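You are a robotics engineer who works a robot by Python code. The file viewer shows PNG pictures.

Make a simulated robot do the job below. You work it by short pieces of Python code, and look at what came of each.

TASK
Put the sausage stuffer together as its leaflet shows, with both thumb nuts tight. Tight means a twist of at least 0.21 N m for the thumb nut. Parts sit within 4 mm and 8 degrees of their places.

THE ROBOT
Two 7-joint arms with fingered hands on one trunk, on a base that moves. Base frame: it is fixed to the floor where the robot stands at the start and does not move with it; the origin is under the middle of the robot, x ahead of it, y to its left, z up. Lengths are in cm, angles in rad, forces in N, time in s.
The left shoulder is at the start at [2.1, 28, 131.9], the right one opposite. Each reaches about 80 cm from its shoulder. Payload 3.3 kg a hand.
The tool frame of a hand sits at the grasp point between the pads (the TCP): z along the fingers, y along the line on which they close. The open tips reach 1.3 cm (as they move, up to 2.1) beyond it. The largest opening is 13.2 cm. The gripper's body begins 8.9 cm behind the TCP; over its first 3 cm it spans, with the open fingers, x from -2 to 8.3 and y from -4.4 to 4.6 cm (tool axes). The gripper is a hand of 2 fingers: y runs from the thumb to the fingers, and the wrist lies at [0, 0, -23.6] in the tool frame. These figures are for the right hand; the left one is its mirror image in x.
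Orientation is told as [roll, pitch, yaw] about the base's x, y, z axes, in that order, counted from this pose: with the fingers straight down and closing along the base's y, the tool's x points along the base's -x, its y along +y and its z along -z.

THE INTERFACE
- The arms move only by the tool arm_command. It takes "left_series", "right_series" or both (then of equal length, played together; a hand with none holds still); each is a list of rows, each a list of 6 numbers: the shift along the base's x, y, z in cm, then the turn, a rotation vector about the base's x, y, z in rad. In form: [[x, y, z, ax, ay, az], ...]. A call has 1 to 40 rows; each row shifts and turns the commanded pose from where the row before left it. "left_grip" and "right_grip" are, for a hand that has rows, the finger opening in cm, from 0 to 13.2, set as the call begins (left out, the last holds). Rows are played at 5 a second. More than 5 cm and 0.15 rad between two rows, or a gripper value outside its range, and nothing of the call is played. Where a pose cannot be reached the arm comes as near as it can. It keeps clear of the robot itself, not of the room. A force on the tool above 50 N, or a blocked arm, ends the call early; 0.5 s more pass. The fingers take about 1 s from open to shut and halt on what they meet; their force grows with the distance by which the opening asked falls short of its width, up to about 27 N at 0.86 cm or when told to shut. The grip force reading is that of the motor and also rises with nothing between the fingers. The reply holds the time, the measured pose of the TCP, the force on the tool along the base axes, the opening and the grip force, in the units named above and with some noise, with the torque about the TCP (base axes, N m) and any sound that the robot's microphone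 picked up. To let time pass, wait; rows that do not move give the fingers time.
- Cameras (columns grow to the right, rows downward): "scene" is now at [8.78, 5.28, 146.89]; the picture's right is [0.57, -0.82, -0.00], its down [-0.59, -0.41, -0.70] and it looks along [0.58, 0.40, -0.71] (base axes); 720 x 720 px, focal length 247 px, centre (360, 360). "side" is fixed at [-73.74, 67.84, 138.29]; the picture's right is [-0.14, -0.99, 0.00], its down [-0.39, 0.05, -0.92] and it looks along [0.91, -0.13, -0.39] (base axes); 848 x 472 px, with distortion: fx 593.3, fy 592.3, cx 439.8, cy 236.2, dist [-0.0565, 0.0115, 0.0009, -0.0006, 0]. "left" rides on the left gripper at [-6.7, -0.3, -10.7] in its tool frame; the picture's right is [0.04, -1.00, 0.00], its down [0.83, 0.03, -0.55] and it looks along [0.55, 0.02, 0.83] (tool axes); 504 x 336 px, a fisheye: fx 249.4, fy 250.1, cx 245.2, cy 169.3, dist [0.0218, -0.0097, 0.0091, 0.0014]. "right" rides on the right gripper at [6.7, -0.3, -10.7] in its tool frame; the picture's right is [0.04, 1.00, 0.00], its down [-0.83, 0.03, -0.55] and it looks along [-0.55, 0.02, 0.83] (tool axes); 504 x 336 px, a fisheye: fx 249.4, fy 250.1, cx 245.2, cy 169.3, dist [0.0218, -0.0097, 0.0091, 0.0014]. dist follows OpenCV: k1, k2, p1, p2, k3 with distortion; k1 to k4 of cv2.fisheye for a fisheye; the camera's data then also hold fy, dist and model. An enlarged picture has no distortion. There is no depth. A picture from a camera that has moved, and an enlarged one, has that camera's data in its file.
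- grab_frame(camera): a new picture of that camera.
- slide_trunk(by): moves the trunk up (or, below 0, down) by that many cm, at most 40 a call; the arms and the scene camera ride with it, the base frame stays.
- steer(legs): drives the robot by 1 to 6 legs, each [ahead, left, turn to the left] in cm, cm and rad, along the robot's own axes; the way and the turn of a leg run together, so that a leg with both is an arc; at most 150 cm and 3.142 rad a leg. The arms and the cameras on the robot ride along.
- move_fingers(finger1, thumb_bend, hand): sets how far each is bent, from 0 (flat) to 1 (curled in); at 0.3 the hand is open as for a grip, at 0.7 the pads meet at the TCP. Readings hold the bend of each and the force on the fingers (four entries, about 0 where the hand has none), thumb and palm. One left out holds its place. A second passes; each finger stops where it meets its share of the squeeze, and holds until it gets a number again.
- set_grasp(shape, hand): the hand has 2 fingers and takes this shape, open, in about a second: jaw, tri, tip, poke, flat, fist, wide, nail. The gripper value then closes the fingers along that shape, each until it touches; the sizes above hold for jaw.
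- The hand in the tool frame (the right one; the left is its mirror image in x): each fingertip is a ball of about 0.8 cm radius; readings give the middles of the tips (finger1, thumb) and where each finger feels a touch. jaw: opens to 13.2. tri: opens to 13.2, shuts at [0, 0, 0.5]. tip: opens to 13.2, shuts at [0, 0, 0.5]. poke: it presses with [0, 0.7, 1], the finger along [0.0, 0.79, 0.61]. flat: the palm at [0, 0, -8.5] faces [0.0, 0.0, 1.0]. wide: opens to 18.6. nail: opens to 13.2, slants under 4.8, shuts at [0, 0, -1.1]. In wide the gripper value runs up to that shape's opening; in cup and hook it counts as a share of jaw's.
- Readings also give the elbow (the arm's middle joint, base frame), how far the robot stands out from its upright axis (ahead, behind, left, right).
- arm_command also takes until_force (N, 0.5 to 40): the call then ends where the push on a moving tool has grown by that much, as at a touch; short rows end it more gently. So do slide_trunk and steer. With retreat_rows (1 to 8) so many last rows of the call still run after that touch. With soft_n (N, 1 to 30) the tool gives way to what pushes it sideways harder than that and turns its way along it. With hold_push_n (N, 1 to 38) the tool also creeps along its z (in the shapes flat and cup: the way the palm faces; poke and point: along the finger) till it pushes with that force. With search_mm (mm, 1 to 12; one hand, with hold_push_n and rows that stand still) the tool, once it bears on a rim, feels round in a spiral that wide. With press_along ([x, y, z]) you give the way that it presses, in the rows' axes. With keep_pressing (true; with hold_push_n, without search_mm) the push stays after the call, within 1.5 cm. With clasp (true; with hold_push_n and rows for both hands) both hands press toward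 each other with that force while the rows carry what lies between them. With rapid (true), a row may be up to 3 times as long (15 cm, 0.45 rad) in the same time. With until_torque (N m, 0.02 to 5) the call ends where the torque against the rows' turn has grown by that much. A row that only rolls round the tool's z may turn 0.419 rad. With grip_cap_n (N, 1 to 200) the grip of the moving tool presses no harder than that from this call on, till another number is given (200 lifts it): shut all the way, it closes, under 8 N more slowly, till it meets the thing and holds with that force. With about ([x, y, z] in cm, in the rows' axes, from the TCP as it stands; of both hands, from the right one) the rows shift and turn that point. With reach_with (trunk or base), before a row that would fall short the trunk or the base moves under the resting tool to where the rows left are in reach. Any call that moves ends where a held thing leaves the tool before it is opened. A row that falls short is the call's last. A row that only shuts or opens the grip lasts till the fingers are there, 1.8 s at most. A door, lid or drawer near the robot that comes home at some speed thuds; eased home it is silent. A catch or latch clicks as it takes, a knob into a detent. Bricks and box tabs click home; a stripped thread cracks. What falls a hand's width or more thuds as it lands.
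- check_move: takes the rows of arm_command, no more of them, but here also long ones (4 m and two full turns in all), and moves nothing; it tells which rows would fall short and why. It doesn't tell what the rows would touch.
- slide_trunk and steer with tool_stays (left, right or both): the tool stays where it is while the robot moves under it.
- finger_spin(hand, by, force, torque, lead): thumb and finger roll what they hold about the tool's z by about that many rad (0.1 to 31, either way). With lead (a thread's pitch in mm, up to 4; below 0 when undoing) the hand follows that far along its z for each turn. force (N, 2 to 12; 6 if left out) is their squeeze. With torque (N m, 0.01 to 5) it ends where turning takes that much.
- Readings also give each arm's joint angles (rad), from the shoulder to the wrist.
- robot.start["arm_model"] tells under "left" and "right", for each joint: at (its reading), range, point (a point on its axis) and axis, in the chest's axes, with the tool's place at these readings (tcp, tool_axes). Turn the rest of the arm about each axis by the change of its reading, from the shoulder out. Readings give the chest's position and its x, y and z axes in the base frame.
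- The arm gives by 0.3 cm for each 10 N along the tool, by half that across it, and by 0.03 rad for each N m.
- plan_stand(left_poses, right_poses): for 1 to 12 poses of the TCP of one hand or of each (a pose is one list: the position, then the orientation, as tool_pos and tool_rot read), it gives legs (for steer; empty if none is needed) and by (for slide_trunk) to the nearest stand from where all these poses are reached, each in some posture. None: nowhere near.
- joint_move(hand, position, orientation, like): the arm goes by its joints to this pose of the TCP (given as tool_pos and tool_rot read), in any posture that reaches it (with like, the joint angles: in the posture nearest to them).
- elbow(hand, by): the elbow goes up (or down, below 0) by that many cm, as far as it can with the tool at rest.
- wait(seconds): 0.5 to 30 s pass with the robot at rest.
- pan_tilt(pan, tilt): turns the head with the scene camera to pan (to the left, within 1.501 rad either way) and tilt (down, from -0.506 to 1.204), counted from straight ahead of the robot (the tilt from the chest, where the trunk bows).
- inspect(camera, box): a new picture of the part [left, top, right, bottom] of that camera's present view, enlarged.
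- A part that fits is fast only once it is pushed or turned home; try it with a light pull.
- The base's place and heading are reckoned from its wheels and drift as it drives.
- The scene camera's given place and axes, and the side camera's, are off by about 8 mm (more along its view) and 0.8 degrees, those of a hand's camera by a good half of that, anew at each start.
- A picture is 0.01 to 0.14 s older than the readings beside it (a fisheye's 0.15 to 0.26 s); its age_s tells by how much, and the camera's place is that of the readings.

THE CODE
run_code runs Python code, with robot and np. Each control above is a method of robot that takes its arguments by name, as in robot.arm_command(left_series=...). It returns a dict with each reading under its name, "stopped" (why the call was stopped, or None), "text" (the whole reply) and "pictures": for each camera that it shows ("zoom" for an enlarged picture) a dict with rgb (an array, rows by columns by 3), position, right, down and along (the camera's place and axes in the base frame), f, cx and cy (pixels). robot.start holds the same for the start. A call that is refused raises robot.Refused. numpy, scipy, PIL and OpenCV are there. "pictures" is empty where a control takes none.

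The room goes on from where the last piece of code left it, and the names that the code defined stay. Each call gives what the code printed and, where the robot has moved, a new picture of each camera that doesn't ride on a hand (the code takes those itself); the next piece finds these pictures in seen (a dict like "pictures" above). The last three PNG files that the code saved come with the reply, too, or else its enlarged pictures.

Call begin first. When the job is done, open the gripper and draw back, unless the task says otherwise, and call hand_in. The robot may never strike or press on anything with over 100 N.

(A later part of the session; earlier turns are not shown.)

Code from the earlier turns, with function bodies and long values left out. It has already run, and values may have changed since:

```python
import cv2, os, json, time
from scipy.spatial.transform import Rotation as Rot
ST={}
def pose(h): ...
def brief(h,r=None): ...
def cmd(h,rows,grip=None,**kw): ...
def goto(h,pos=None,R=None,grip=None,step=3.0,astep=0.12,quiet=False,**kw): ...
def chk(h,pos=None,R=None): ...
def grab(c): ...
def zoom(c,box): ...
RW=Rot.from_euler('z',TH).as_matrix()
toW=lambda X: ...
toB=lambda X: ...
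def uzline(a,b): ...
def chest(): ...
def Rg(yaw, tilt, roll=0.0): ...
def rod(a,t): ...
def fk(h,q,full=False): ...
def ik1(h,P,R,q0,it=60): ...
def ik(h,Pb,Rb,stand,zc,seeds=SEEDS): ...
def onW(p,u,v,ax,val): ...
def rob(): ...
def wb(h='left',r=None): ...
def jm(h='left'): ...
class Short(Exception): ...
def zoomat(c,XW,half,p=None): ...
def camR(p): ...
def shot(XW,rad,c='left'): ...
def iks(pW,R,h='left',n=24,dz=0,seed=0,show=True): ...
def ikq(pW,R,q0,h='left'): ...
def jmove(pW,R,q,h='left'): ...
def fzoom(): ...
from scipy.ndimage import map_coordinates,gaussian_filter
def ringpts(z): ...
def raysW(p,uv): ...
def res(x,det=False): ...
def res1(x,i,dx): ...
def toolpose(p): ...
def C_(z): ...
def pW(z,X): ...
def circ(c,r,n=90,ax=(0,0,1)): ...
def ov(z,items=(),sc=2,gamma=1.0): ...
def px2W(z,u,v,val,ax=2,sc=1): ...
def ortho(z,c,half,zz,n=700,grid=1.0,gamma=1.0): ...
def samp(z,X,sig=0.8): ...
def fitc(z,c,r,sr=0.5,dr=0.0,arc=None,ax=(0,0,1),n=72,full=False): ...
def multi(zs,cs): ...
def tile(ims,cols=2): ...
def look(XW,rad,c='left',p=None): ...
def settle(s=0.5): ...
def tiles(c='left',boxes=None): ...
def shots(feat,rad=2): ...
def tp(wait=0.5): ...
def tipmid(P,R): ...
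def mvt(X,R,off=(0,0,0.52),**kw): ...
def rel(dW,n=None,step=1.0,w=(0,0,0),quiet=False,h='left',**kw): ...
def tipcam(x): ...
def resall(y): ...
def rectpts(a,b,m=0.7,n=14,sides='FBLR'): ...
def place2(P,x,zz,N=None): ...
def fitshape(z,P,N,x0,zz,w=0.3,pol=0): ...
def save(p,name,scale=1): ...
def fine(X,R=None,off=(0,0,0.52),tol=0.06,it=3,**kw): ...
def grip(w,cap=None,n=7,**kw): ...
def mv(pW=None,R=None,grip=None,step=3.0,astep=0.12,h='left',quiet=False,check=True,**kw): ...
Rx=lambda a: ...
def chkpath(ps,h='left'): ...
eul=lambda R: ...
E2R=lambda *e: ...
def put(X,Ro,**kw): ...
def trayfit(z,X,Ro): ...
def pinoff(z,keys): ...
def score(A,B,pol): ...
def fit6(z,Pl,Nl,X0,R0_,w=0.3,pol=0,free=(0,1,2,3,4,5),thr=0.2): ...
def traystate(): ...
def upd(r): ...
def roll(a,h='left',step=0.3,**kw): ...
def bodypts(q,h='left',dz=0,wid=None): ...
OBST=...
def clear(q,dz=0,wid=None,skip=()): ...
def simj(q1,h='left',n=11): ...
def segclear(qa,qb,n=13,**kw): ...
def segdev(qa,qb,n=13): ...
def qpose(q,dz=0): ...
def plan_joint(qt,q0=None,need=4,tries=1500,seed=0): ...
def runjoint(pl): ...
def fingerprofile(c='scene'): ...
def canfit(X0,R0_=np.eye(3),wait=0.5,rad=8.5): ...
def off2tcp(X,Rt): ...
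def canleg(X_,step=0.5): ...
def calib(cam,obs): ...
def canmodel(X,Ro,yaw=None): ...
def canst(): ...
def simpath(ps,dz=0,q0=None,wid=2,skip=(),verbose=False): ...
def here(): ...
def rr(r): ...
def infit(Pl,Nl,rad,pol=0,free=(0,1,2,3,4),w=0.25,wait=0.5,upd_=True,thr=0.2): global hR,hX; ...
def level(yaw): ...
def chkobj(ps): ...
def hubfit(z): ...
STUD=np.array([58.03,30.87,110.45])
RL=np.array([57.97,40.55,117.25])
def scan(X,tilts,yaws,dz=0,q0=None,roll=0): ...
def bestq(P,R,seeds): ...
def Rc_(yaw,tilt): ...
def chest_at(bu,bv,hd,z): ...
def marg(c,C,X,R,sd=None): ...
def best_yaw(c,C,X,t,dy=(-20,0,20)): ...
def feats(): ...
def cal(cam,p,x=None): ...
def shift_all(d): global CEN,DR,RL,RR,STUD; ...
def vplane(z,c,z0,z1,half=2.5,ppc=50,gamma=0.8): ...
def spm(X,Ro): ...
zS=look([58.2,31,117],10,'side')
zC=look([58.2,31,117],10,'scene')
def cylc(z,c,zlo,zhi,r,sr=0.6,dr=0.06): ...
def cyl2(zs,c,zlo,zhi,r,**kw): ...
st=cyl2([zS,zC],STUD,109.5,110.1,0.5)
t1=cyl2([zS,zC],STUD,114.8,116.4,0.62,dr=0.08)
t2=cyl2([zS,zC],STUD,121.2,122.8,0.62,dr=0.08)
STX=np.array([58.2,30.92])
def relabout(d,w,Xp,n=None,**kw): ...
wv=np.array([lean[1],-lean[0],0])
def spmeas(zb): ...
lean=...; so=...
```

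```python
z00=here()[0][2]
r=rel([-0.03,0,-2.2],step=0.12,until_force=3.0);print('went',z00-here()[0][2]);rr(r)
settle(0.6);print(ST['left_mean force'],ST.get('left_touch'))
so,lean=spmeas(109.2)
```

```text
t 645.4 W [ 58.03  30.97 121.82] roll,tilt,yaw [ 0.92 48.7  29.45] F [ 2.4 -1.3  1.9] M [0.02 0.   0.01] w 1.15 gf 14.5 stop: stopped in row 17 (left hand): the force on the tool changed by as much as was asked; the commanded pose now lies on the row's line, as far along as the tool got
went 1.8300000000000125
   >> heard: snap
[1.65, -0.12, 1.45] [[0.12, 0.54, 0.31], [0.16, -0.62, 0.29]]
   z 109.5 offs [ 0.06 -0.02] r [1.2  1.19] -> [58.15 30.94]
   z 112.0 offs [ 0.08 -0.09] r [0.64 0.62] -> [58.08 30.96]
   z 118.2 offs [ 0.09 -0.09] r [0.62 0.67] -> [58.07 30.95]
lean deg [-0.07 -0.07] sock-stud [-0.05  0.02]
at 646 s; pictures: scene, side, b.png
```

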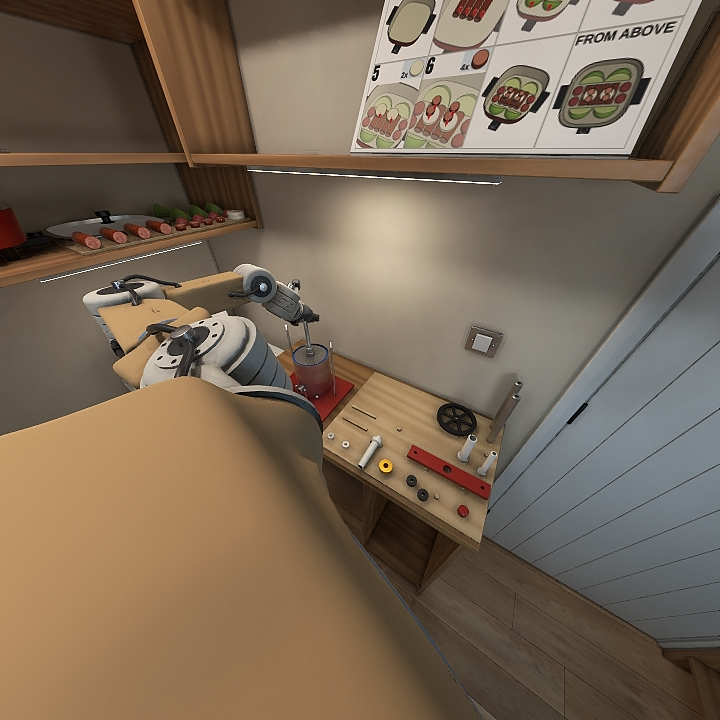

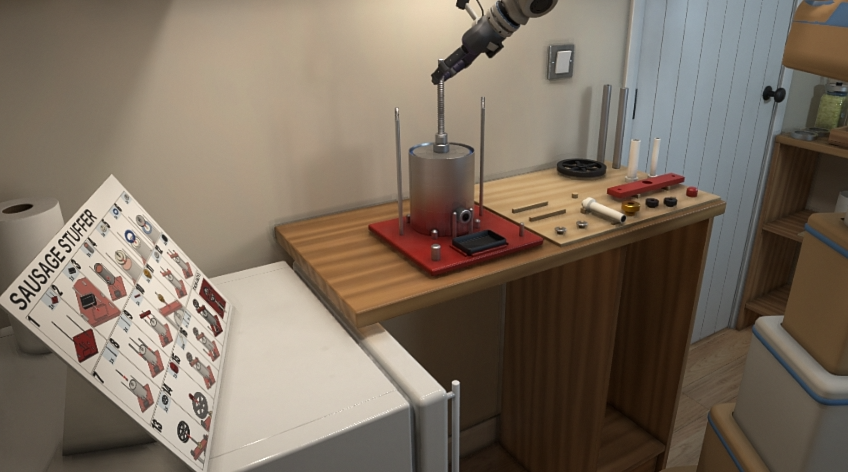

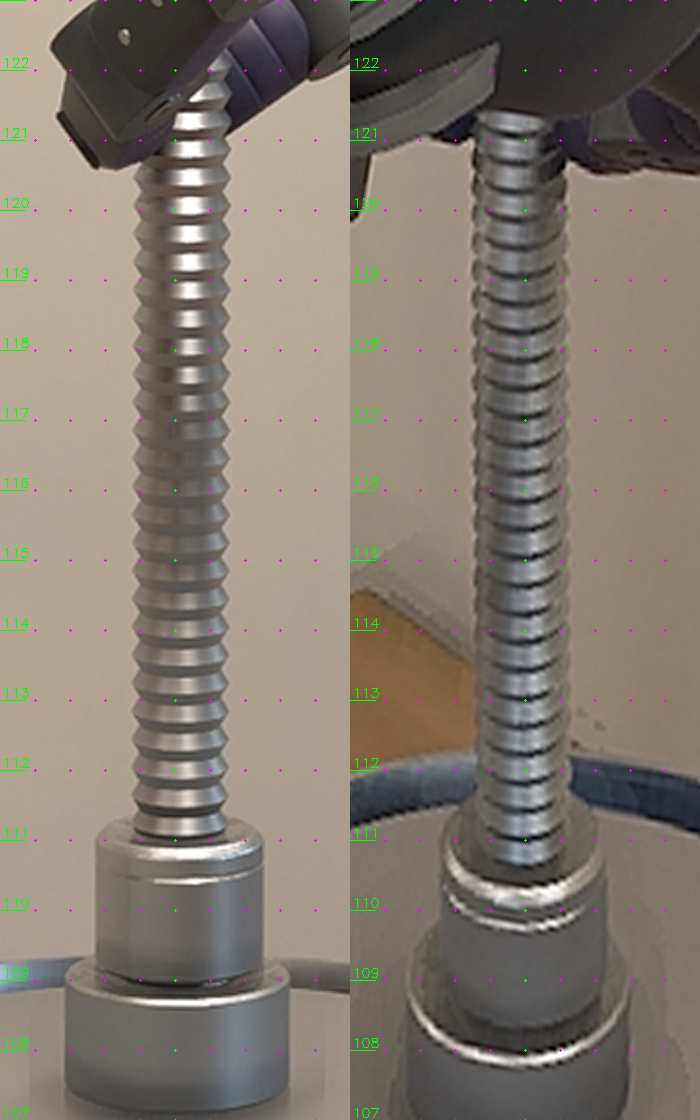

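```python
grip(4.2)
P,R=here();ap=R[:,2]
rel(-ap*5+np.array([0,0,1.5]),step=1.0)
settle(0.6)
z1=look([58.2,30.92,124.5],3);zS=look([58.2,31,118],10,'side');zC=look([58.2,31,118],10,'scene')
print(cyl2([zS,zC],STUD,123.2,124.4,0.49))
save(np.concatenate([vplane(z,STUD,107,127,ppc=60,half=2.5) for z in (zS,zC)],1),'b.png')
save(ov(z1,[circ([58.2,30.92,125.2],0.33)],sc=1.5),'a.png')
```

```text
t 648.3 W [ 57.99  31.   121.79] roll,tilt,yaw [ 1.09 48.7  29.51] F [-0.2 -0.6 -0.1] M [ 0.01 -0.    0.02] w 4.12 gf 0.1 stop: None
  fingers [0.1, 0.1, 0.1, 0.0, 0.0, 0.1] [[0.04, 2.91, 0.62], [0.0, -3.06, 0.52]]
t 650.3 W [ 55.88  27.93 126.6 ] roll,tilt,yaw [ 1.78 48.64 28.88] F [ 0.1 -0.2  0.2] M [-0.   -0.03  0.  ] w 4.12 gf 0.0 stop: None
   z 123.2 offs [0.11 0.05] r [0.5  0.49] -> [58.17 30.86]
[58.17 30.86]
at 651 s; pictures: scene, side, b.png, a.png
```

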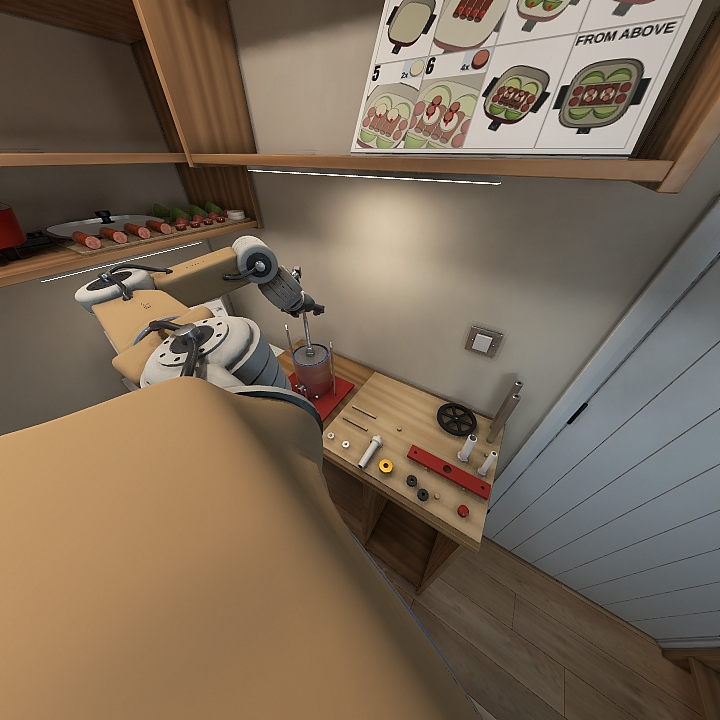

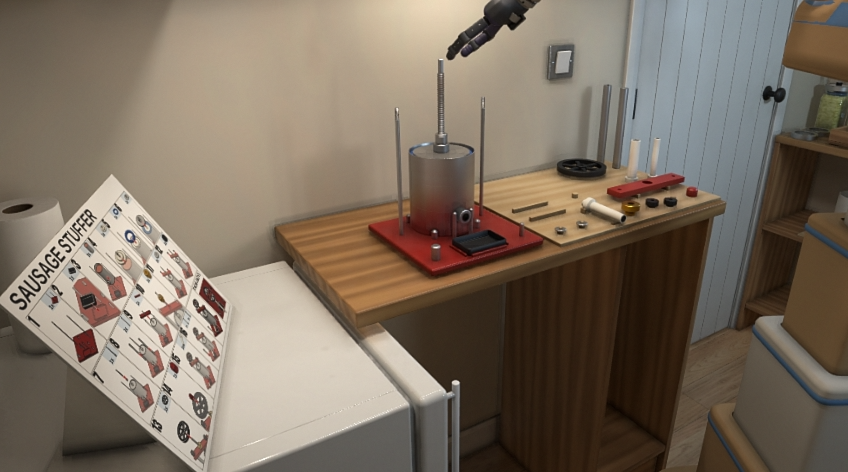

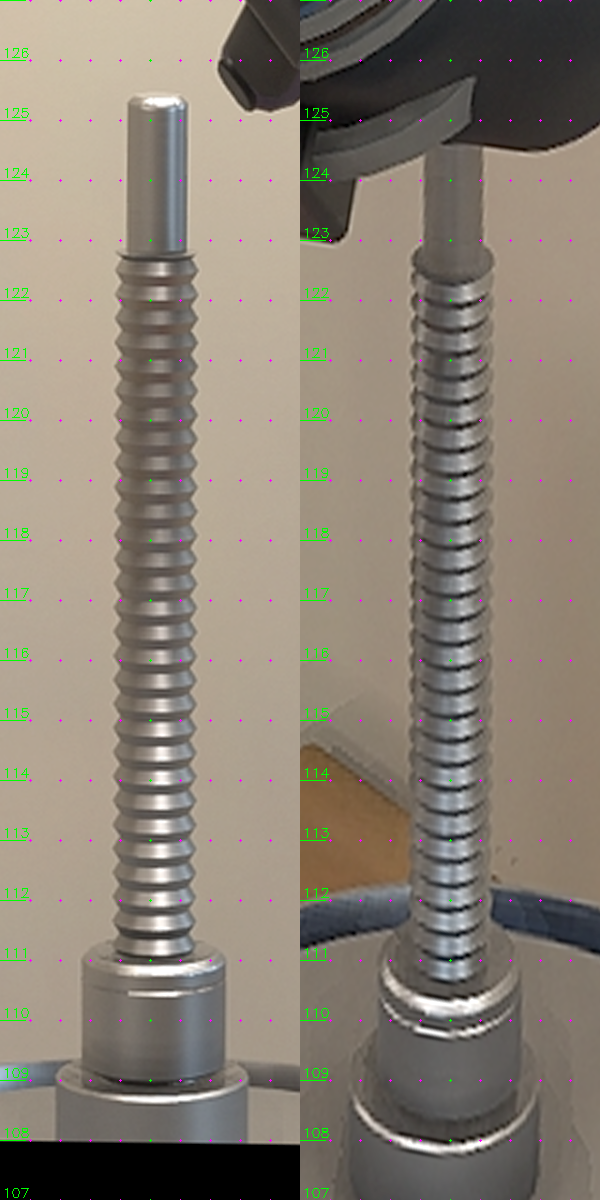

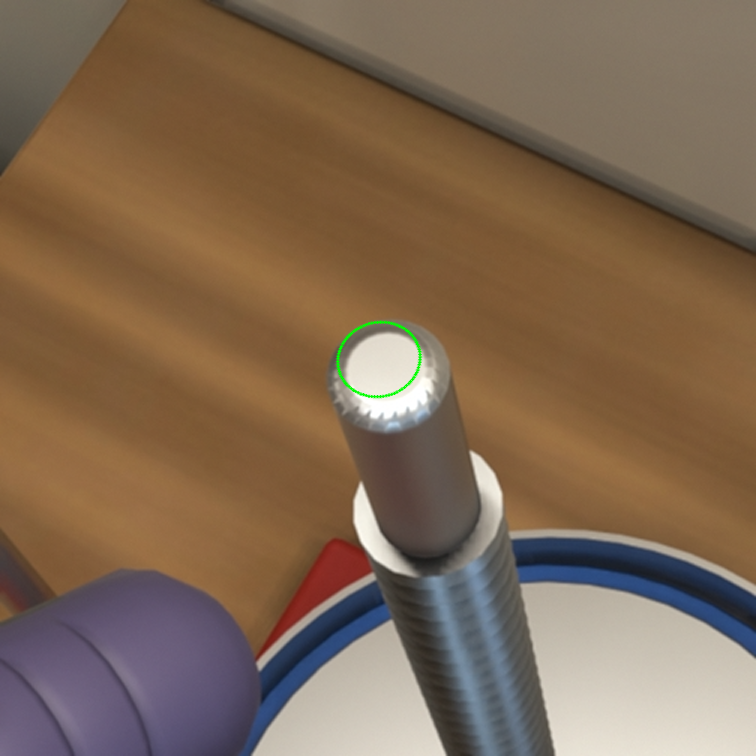

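```python
SPT=np.array([58.15,30.87,125.45]);OBST['spindle']=((58.15,30.87),0.7,125.5)
ps=[([57,18,126],Rg(22,50)),([62,0,121],Rg(5,50)),([62,-22,118],Rg(-15,50)),([63,-30.5,116.5],Rg(-22,50))]
chkpath(ps); print(simpath([(here()[0],pose('left')[1])]+ps,verbose=True,wid=4.2))
for i,p_ in enumerate(ps):
    mv(*p_,step=2.5,grip=4.8)
    if i==2:
        settle(0.6);p=grab('left');zC1=look([69.1,-33.5,112.5],3,'left',p);zC2=look([75,-33.5,112.5],3,'left',p)
jm();settle(0.6);p=grab('left');zD1=look([69.1,-33.5,112.5],3,'left',p);zD2=look([75,-33.5,112.5],3,'left',p)
cs=[fitc(z,X,0.46,sr=0.7,dr=0.06) for z,X in [(zC1,[69.1,-33.5,112.5]),(zD1,[69.1,-33.5,112.5]),(zC2,[75,-33.5,112.5]),(zD2,[75,-33.5,112.5])]]
print(cs)
print(multi([zC1,zD1],[cs[0][0],cs[1][0]]),multi([zC2,zD2],[cs[2][0],cs[3][0]]))
save(tile([ov(z,[circ(c[0],c[1]),circ(c[0],1.1)],sc=1.4) for z,c in zip([zC1,zD1,zC2,zD2],cs)],2),'a.png')
```

```text
every row is in reach
    [ 55.88  27.96 126.58] [ 1.47  2.07 -1.5   2.03 -1.04 -0.68 -2.29] m 0.43 (1.7, 'spindle')
    [57, 18, 126] [ 1.1   1.93 -1.27  2.23 -1.03 -0.78 -2.01] m 0.28 (3.9, 'spindle')
    [62, 0, 121] [ 1.    1.39 -1.15  2.12 -1.17 -0.99 -2.  ] m 0.27 (7.1, 'rodR')
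    [62, -22, 118] [ 1.46  0.85 -1.76  1.87 -0.96 -0.97 -2.06] m 0.26 (10.1, 'sl1')
    [63, -30.5, 116.5] [ 1.44  0.64 -1.79  1.63 -0.75 -0.88 -2.28] m 0.62 (5.4, 'sl1')
[0.43, 0.28, 0.27, 0.26, 0.62]
t 653.0 W [ 57.09  18.02 126.08] roll,tilt,yaw [-0.46 50.02 22.46] F [ 0.  -0.2 -0.9] M [-0.04 -0.01  0.  ] w 4.67 gf 0.1 stop: None
t 655.2 W [ 61.87  -0.11 120.79] roll,tilt,yaw [ 0.46 50.13  4.87] F [-0.3 -0.2 -0.2] M [ 0.02 -0.01  0.  ] w 4.67 gf 0.0 stop: None
t 658.0 W [ 62.12 -21.8  118.3 ] roll,tilt,yaw [ -0.17  50.31 -14.95] F [-0.1  0.6 -0.4] M [-0.01 -0.04 -0.05] w 4.67 gf 0.1 stop: None
t 660.0 W [ 62.87 -30.6  116.4 ] roll,tilt,yaw [  0.57  49.73 -22.63] F [ 0.3  0.1 -0.2] M [-0.02  0.01 -0.01] w 4.67 gf 0.0 stop: None
q [ 1.37  0.67 -1.64  1.67 -0.84 -0.92 -2.31] margin [1.59 1.07 0.92 0.85 0.62 1.08 0.69] elbow [ 43.65  -0.56 141.83] chest z 146.76
[(array([ 68.88, -33.45, 112.5 ]), 0.469, 72), (array([ 69.06, -33.64, 112.5 ]), 0.479, 72), (array([ 74.87, -33.56, 112.5 ]), 0.467, 72), (array([ 75.15, -33.76, 112.5 ]), 0.476, 72)]
(array([ 69.17, -33.71, 112.19]), array([0.08, 0.08])) (array([ 75.24, -33.79, 112.27]), array([0.1, 0.1]))
at 661 s; pictures: scene, side, a.png
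```

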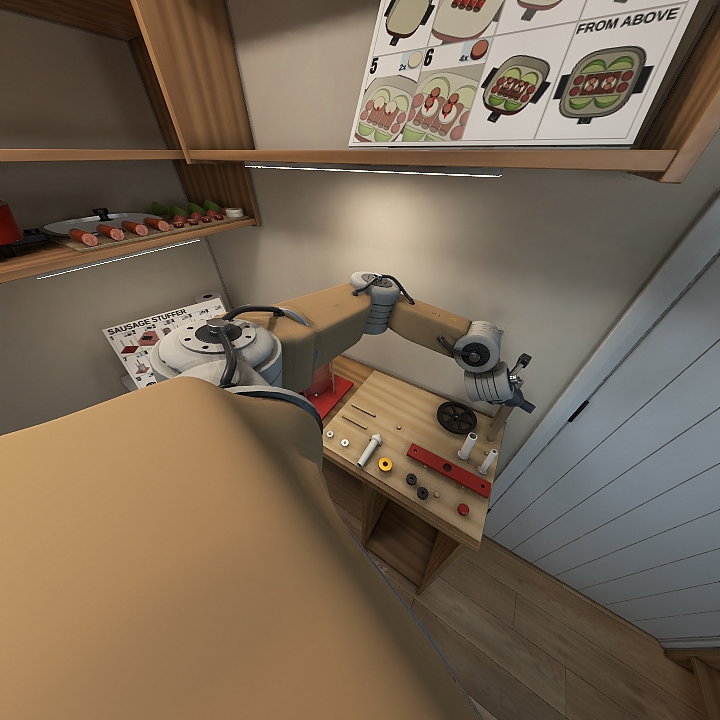

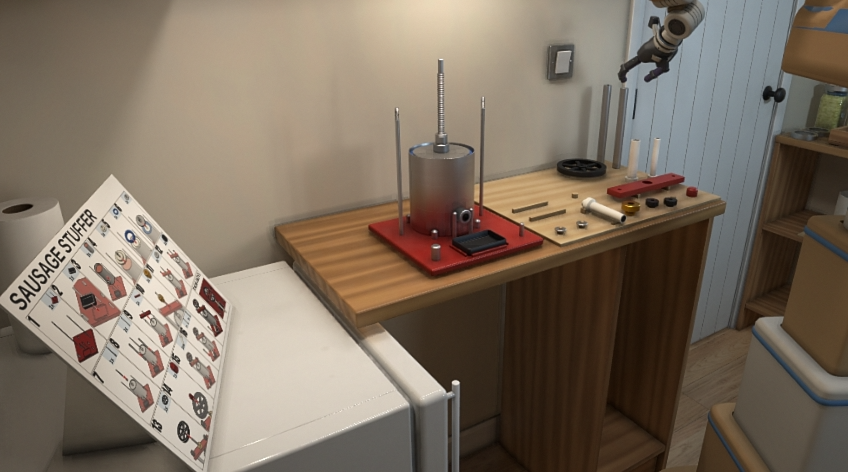

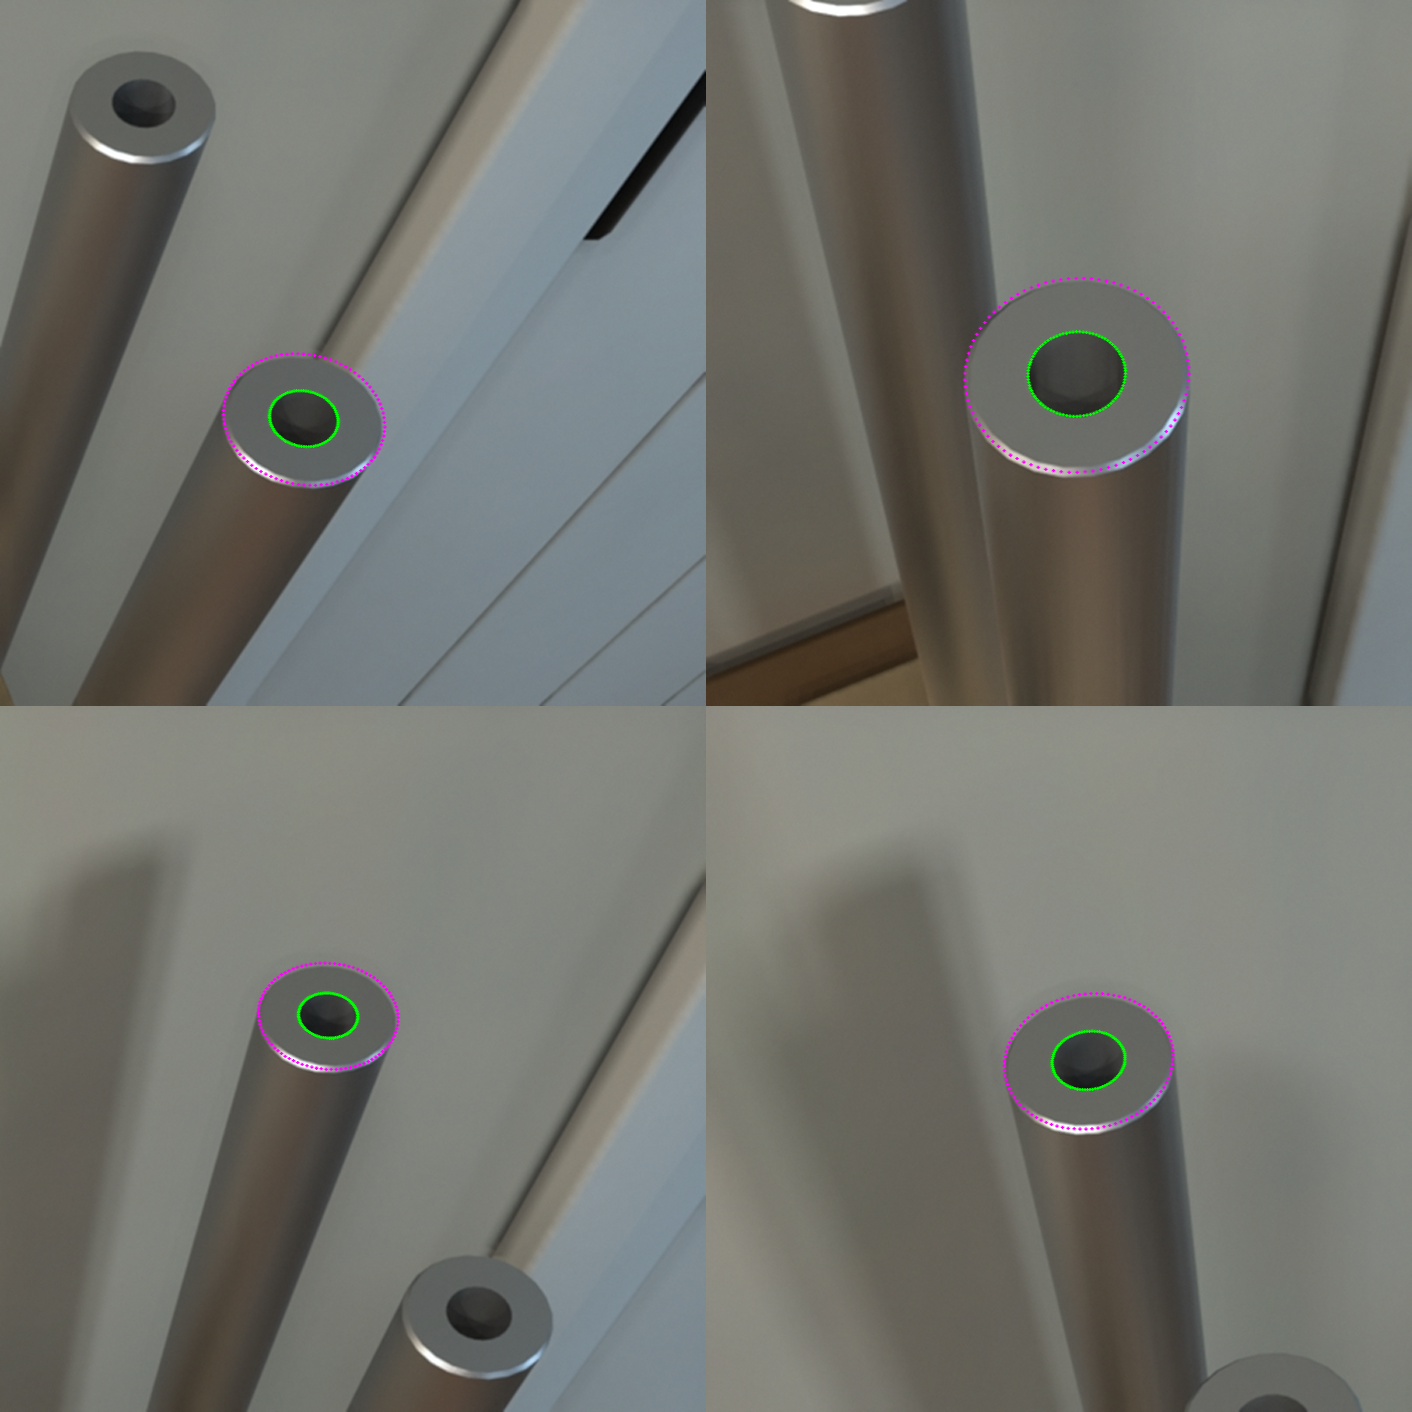

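```python
S1=np.array([69.17,-33.7,112.25]);S2=np.array([75.24,-33.78,112.25])
def approach_sleeve(S,Rs,dz=2.0):
    G=S-[0,0,dz];ap=RW.T@Rs[:,2]
    mvt(G-ap*4.5,Rs,step=1.5)
    P,R=tp(0.6);z=look(S,2.5);c=fitc(z,S,0.48,sr=0.4,dr=0.03);print(c);S=c[0];G=S-[0,0,dz]
    r=mvt(G,Rs,step=0.6,until_force=3)
    for i in range(3):
        P,R=tp(0.6);z=look(S,2.5);c=fitc(z,S,0.48,sr=0.4,dr=0.03);S=c[0]
        d=(S-[0,0,dz])-(P+R@np.array([0.05,-0.06,0.42]));print(c,'d',d)
        if np.linalg.norm(d[:2])<0.12: break
        rel(np.r_[d[:2],0],until_force=3,quiet=True)
    save(ov(z,[circ(S,0.48),circ(S,1.11),circ(S-[0,0,dz],1.11),tipmid(P,R)],sc=1.6),'a.png')
    return S
Rs=Rg(-22,50)
S1=approach_sleeve(S1,Rs);jm()
```

```text
t 661.5 W [ 65.56 -32.24 113.41] roll,tilt,yaw [  0.    49.9  -22.23] F [0.3 0.1 0.1] M [-0.   -0.03 -0.03] w 4.67 gf 0.0 stop: None
(array([ 69.06, -33.51, 112.25]), 0.487, 72)
t 664.4 W [ 68.74 -33.33 110.49] roll,tilt,yaw [ -0.29  49.73 -21.72] F [ 0.7 -0.6  0. ] M [-0.04  0.04  0.02] w 4.67 gf 0.0 stop: None
(array([ 69.03, -33.49, 112.25]), 0.491, 72) d [ 0.09 -0.02  0.1 ]
q [ 1.31  0.5  -1.78  1.2  -0.47 -0.69 -2.57] margin [1.66 0.91 0.79 1.17 1.   1.32 0.43] elbow [ 42.91  -4.7  139.35] chest z 146.72
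at 665 s; pictures: scene, side, a.png
```

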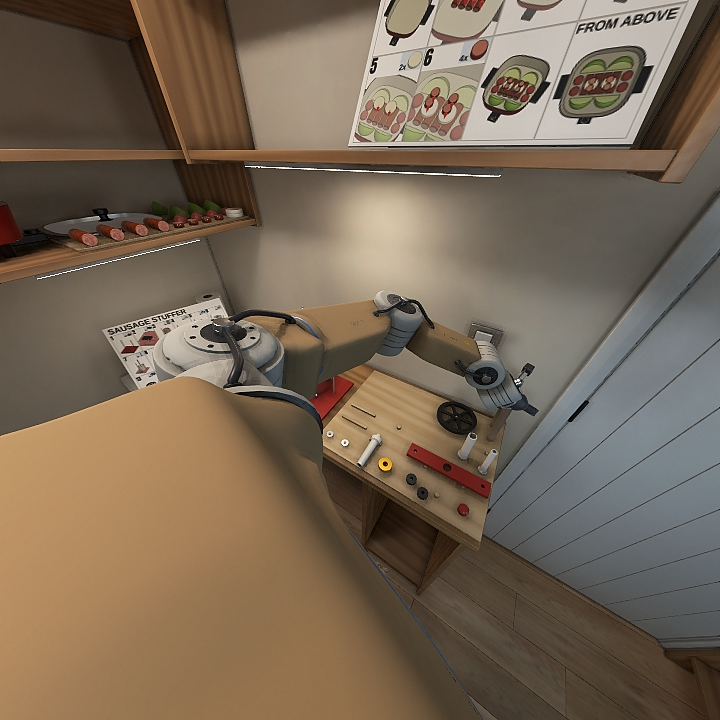

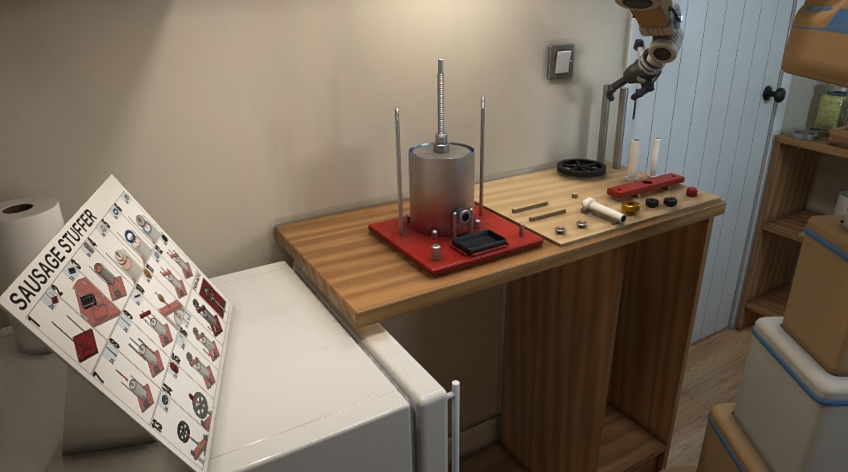

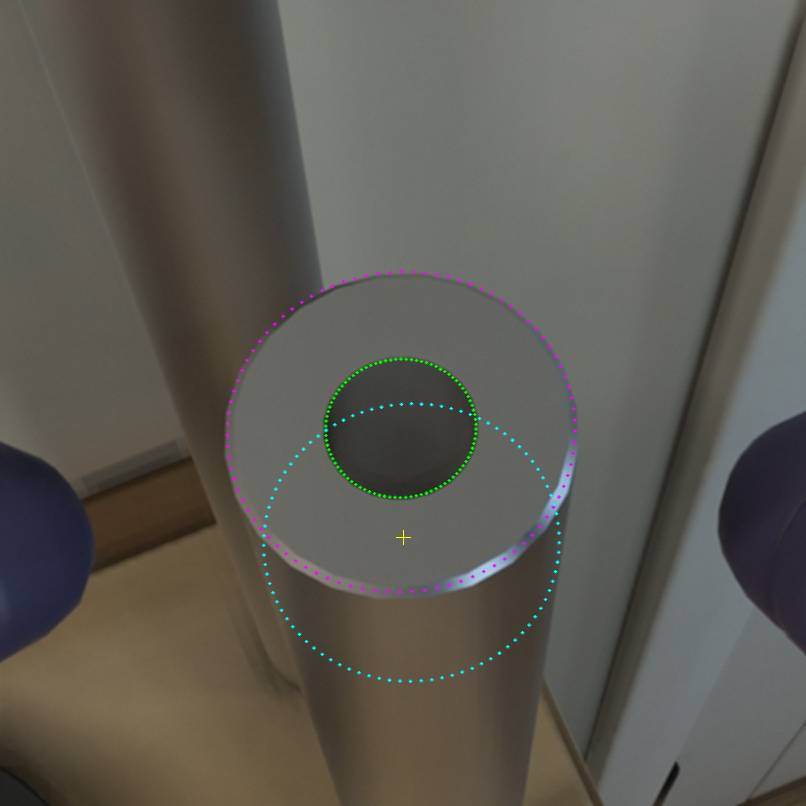

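```python
grip(3.0,n=4)
grip(0,cap=18,n=8);print(ST.get('left_touch'))
P,R=tp(0.5)
hX=R.T@(S1-P);hR=R.T@np.eye(3)
def ring(r,z=0,n=60):
    t=np.linspace(0,2*np.pi,n,endpoint=False);N=np.c_[np.cos(t),np.sin(t),0*t];return N*r+[0,0,z],N
BP,BN=ring(0.487)
z0,X,Ro=infit(BP,BN,2.5,free=(0,1,2),w=0.2,thr=0.1)
r=rel([0,0,1.0],step=0.25);settle(1.0);print(ST.get('left_mean force'))
z1,X,Ro=infit(BP,BN,2.5,free=(0,1,2),w=0.2,thr=0.1)
settle(2)
z1,X,Ro=infit(BP,BN,2.5,free=(0,1,2),w=0.2,thr=0.1)
z2=look(X-[0,0,10],8)
save(ov(z2,[circ(X,0.48),circ(X,1.11),circ(X-Ro[:,2]*21.6,1.11)],sc=1.6),'a.png')
```

```text
t 666.3 W [ 68.74 -33.37 110.51] roll,tilt,yaw [ -0.4   49.73 -21.72] F [-0.1 -0.2 -0.6] M [ 0.01  0.03 -0.02] w 2.87 gf 0.0 stop: None
  fingers [0.0, 0.0, 0.0, 0.1, 0.1, 0.0] [[-0.04, 2.22, 0.61], [0.0, -2.49, 0.56]]
t 668.7 W [ 68.75 -33.37 110.47] roll,tilt,yaw [ -0.4   49.73 -21.72] F [-0.4 -0.4 -0.2] M [ 0.02 -0.03  0.  ] w 1.57 gf 18.0 stop: None
  fingers [16.1, 0.0, 0.1, 0.1, 16.1, 0.0] [[-0.04, 1.56, 0.49], [-0.03, -1.59, 0.4]]
[[-0.07, 1.01, 0.51], [0.0, -0.99, 0.48]]
669.7 obj [ 68.95 -33.36 112.36] [-0. -0. -0.] 60 / 60 in hand [-1.64  0.01 -1.06] F [-0.3 -0.2 -1.3] [[-0.01, 0.97, 0.53], [-0.01, -0.98, 0.38]]
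t 670.8 W [ 68.54 -33.4  111.5 ] roll,tilt,yaw [ -0.4   49.73 -21.72] F [ 0.1  0.5 -1.5] M [ 0.01 -0.02  0.05] w 1.57 gf 18.1 stop: None
[-0.07, -0.02, -1.73]
672.3 obj [ 68.79 -33.33 113.33] [ 0.04 -0.01  0.07] 60 / 60 in hand [-1.62  0.02 -1.07] F [ 0.3 -0.7 -2.3] [[0.02, 1.05, 0.51], [0.03, -0.93, 0.39]]
674.8 obj [ 68.79 -33.33 113.33] [ 0.04 -0.01  0.07] 60 / 60 in hand [-1.62  0.01 -1.08] F [ 0.4 -0.2 -1.5] [[0.04, 1.0, 0.52], [0.07, -0.98, 0.43]]
at 675 s; pictures: scene, side, a.png
```

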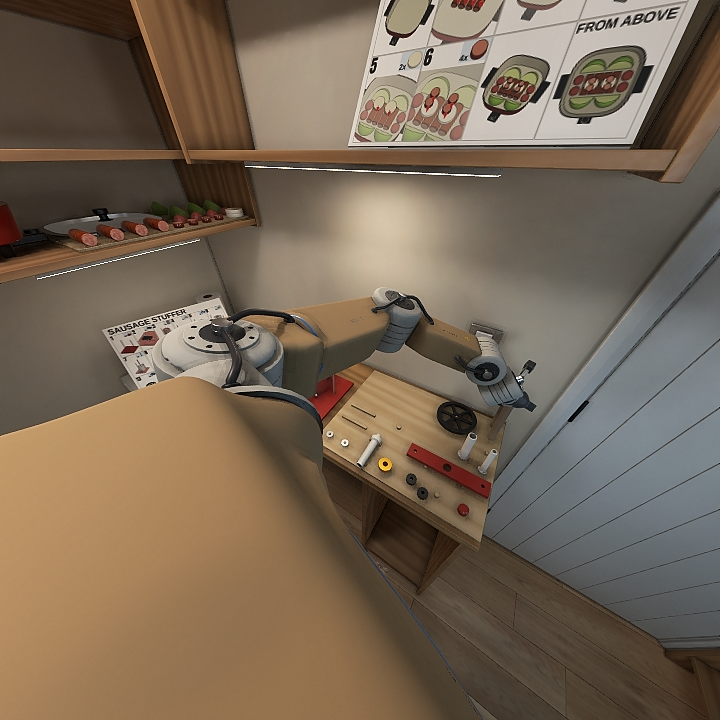

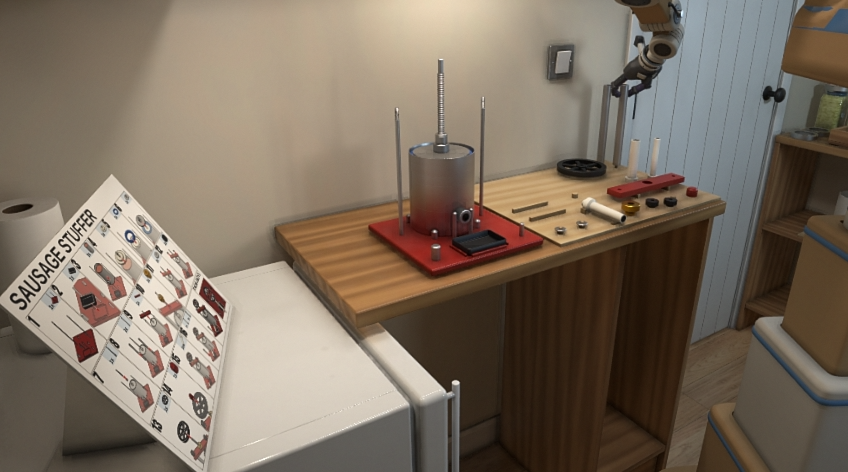

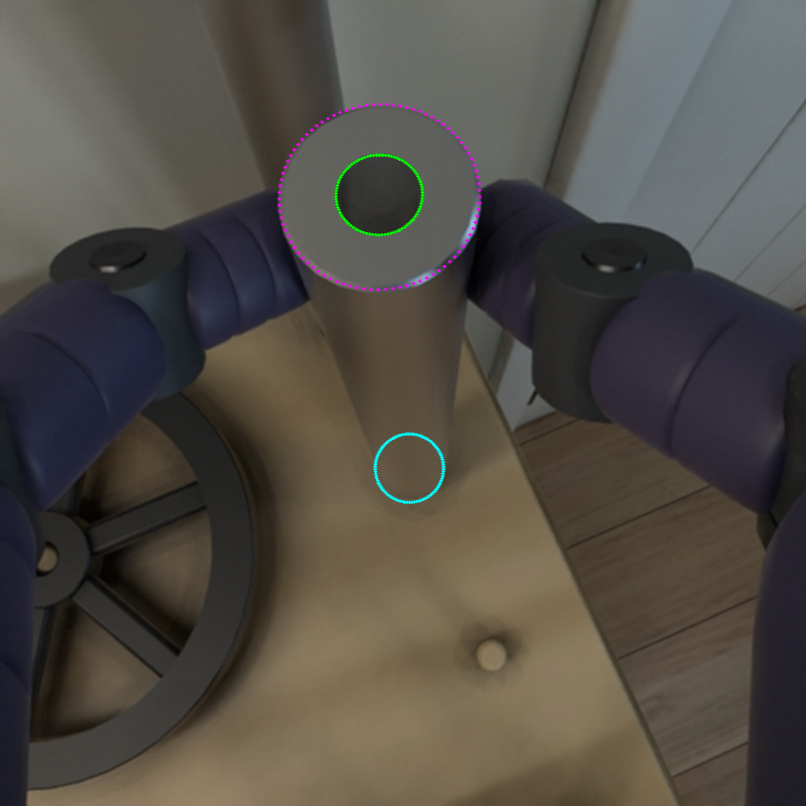

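```python
r=rel([0,0,3.6],step=0.5,until_force=4)
OBST.pop('sl1',None)
route=[([68,-22,119.5],-14),([67,-5,127],2),([66.5,12,136],16),([65,35,140.4],28),([RL[0],RL[1],140.2],18)]
chkobj(route+[([RL[0],RL[1],125],18),([RL[0],RL[1],113.4],18)])
ps=[(np.array(X)-level(y)@hR.T@hX,RW@level(y)@hR.T) for X,y in route+[([RL[0],RL[1],125],18),([RL[0],RL[1],113.4],18)]]
print(simpath([(here()[0],pose('left')[1])]+ps,verbose=True,skip=('rodL',)))
z1,X,Ro=infit(BP,BN,2.5,free=(0,1,2),w=0.2,thr=0.1)
```

```text
t 676.8 W [ 68.72 -33.44 115.22] roll,tilt,yaw [ -0.74  49.68 -21.72] F [-0.3 -0.1 -1.4] M [-0.02 -0.   -0.03] w 1.57 gf 17.8 stop: None
left hand would fall short: row 4, 5, 6, 7 (row 4: joint 3, 5 at its end (1 is at the shoulder); short by 23.6 cm and 0.209 rad; another posture of the arm reaches the last pose; with reach_with the robot looks for a place from which the rows are in reach)
    [ 68.72 -33.44 115.22] [ 1.44  0.53 -1.82  1.28 -0.61 -0.66 -2.44] m 0.56 (3.5, 'sl2')
    [ 67.77 -21.97 117.57] [ 1.49  0.84 -1.8   1.65 -0.77 -0.81 -2.28] m 0.65 (6.3, 'sl2')
    [ 66.77  -5.03 125.07] [ 1.93  1.2  -2.03  1.96 -1.13 -0.76 -1.92] m 0.33 (10.3, 'shelf')
    [ 66.29  11.91 134.07] [ 2.54  1.54 -2.17  1.88 -1.47 -0.64 -2.13] m X (6.3, 'shelf')
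    [ 64.81  34.87 138.47] [ 0.65  2.05 -0.76  1.42 -0.87 -0.13 -2.48] m 0.01 (5.5, 'shelf')
    [ 57.94  40.56 138.27] [ 0.76  2.3  -1.23  1.44 -0.43  0.24 -2.62] m 0.27 (6.6, 'shelf')
    [ 57.94  40.56 123.07] [ 0.63  2.06 -1.7   1.44  0.16  0.01 -2.46] m 0.31 (2.9, 'spindle')
    [ 57.94  40.56 111.47] [ 0.56  1.71 -2.02  1.16  0.48 -0.12 -2.27] m 0.54 (2.5, 'can')
[0.56, 0.65, 0.33, 'X', 0.01, 0.27, 0.31, 0.54]
677.3 obj [ 68.91 -33.48 117.09] [ 0.03  0.02 -0.02] 60 / 60 in hand [-1.61  0.01 -1.15] F [ 0.6 -1.1 -0.8] [[-0.02, 1.08, 0.47], [0.0, -0.95, 0.42]]
at 677 s; pictures: scene, side, 1455_zoom.png
```

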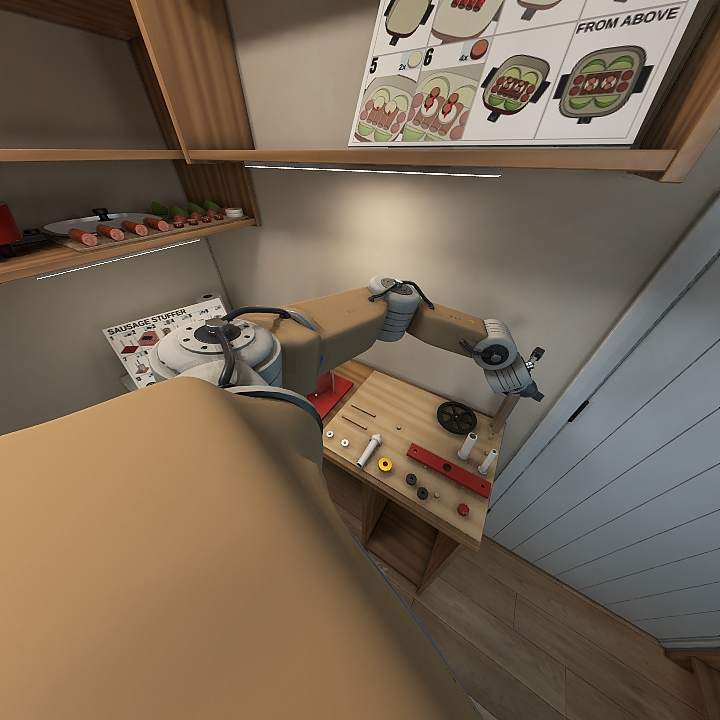

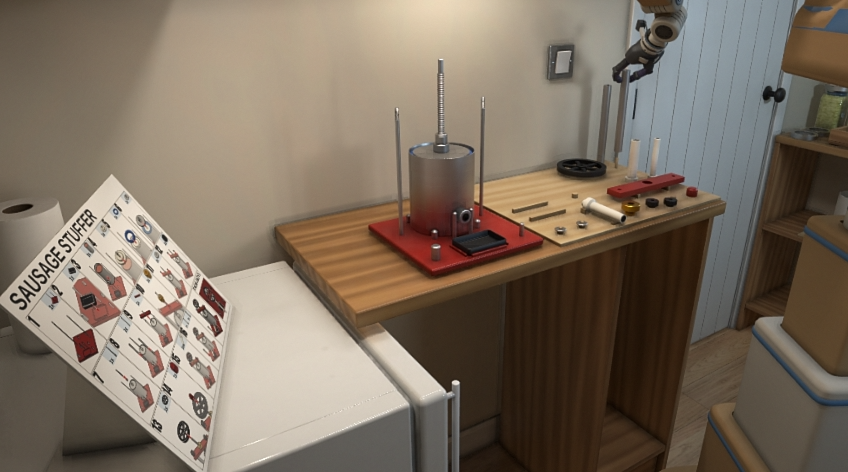

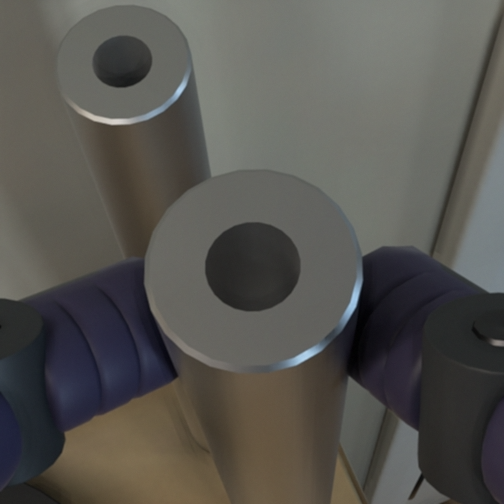

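```python
tail=[([RL[0],RL[1],125],18),([RL[0],RL[1],113.4],18)]
for route in [
 [([68,-22,119.5],-14),([67,-5,123],2),([67,12,125],16),([67.5,27,129],25),([66,38,134],25),([63,40.6,140.2],22),([RL[0],RL[1],140.2],18)],
 [([68,-22,119.5],-14),([66,-5,122],0),([66,12,124],8),([67,27,129],15),([66,38,134],18),([63,40.6,140.2],18),([RL[0],RL[1],140.2],18)],
 [([68,-22,119.5],-14),([66,-5,122],5),([66,12,124],25),([67,27,129],35),([66,38,134],38),([63,40.6,140.2],38),([RL[0],RL[1],140.2],35)]]:
    chkobj(route+tail)
    ps=[(np.array(X)-level(y)@hR.T@hX,RW@level(y)@hR.T) for X,y in route+tail]
    print(simpath([(here()[0],pose('left')[1])]+ps,verbose=True,skip=('rodL',)))
```

```text
every row is in reach
    [ 68.73 -33.41 115.18] [ 1.44  0.52 -1.82  1.28 -0.61 -0.67 -2.44] m 0.56 (3.5, 'sl2')
    [ 67.84 -21.98 117.53] [ 1.49  0.84 -1.8   1.65 -0.76 -0.81 -2.28] m 0.65 (6.3, 'sl2')
    [ 66.84  -5.03 121.03] [ 1.67  1.22 -1.88  1.92 -1.   -0.85 -2.04] m 0.47 (11.0, 'wall')
    [ 66.85  11.93 123.03] [ 1.83  1.61 -1.93  1.87 -0.96 -0.77 -2.27] m 0.48 (9.6, 'rodR')
    [ 67.36  26.91 127.03] [ 1.71  1.79 -1.63  1.57 -0.93 -0.58 -2.6 ] m 0.4 (4.4, 'spindle')
    [ 65.86  37.91 132.03] [ 0.88  1.94 -1.08  1.28 -0.69 -0.11 -2.67] m 0.28 (5.6, 'spindle')
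    [ 62.86  40.52 138.23] [ 0.64  2.14 -1.03  1.26 -0.57  0.17 -2.6 ] m 0.4 (6.7, 'shelf')
    [ 58.    40.58 138.23] [ 0.72  2.31 -1.25  1.44 -0.38  0.25 -2.59] m 0.26 (7.7, 'shelf')
    [ 58.    40.58 123.03] [ 0.62  2.06 -1.7   1.43  0.16  0.01 -2.45] m 0.31 (2.9, 'spindle')
    [ 58.    40.58 111.43] [ 0.56  1.7  -2.02  1.16  0.48 -0.12 -2.27] m 0.54 (2.5, 'can')
[0.56, 0.65, 0.47, 0.48, 0.4, 0.28, 0.4, 0.26, 0.31, 0.54]
every row is in reach
    [ 68.73 -33.41 115.18] [ 1.44  0.52 -1.82  1.28 -0.61 -0.67 -2.44] m 0.56 (3.5, 'sl2')
    [ 67.84 -21.98 117.53] [ 1.49  0.84 -1.8   1.65 -0.76 -0.81 -2.28] m 0.65 (6.3, 'sl2')
    [ 65.84  -5.02 120.03] [ 1.59  1.27 -1.83  1.96 -0.93 -0.88 -2.12] m 0.54 (11.3, 'wall')
    [ 65.84  11.96 122.03] [ 1.61  1.72 -1.79  1.92 -0.73 -0.67 -2.53] m 0.47 (8.3, 'rodR')
    [ 66.85  26.94 127.03] [ 1.25  1.88 -1.38  1.6  -0.68 -0.33 -2.7 ] m 0.3 (4.3, 'spindle')
    [ 65.85  37.93 132.03] [ 0.51  2.04 -1.12  1.28 -0.32  0.13 -2.52] m 0.33 (5.9, 'spindle')
    [ 62.85  40.53 138.23] [ 0.49  2.19 -1.14  1.25 -0.31  0.3  -2.49] m 0.38 (6.7, 'shelf')
    [ 58.    40.58 138.23] [ 0.63  2.33 -1.29  1.45 -0.26  0.26 -2.5 ] m 0.24 (7.7, 'shelf')
    [ 58.    40.58 123.03] [ 0.6   2.06 -1.7   1.43  0.17  0.01 -2.44] m 0.3 (2.9, 'spindle')
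    [ 58.    40.58 111.43] [ 0.55  1.7  -2.02  1.16  0.48 -0.12 -2.27] m 0.55 (2.5, 'can')
[0.56, 0.65, 0.54, 0.47, 0.3, 0.33, 0.38, 0.24, 0.3, 0.55]
every row is in reach
    [ 68.73 -33.41 115.18] [ 1.44  0.52 -1.82  1.28 -0.61 -0.67 -2.44] m 0.56 (3.5, 'sl2')
    [ 67.84 -21.98 117.53] [ 1.49  0.84 -1.8   1.65 -0.76 -0.81 -2.28] m 0.65 (6.3, 'sl2')
    [ 65.84  -5.04 120.03] [ 1.71  1.16 -1.98  1.94 -1.07 -0.89 -1.86] m 0.4 (11.3, 'wall')
    [ 65.86  11.91 122.03] [ 1.84  1.47 -1.99  1.86 -1.17 -0.86 -1.89] m 0.3 (8.7, 'rodR')
    [ 66.88  26.89 127.03] [ 1.89  1.7  -1.77  1.56 -1.11 -0.74 -2.35] m 0.31 (4.1, 'spindle')
    [ 65.88  37.88 132.03] [ 1.47  1.77 -1.24  1.24 -1.03 -0.54 -2.69] m 0.31 (5.1, 'spindle')
    [ 62.88  40.48 138.23] [ 1.05  1.89 -0.78  1.21 -1.13 -0.4  -2.69] m 0.31 (5.8, 'shelf')
    [ 58.03  40.54 138.23] [ 0.97  2.16 -1.    1.5  -0.94 -0.19 -2.51] m 0.41 (7.4, 'shelf')
    [ 58.    40.58 123.03] [ 0.75  2.07 -1.72  1.44  0.07  0.02 -2.53] m 0.38 (2.9, 'spindle')
    [ 58.    40.58 111.43] [ 0.6   1.71 -2.05  1.16  0.47 -0.12 -2.28] m 0.52 (2.5, 'can')
[0.56, 0.65, 0.4, 0.3, 0.31, 0.31, 0.31, 0.41, 0.38, 0.52]
at 677 s; pictures: scene, side
```

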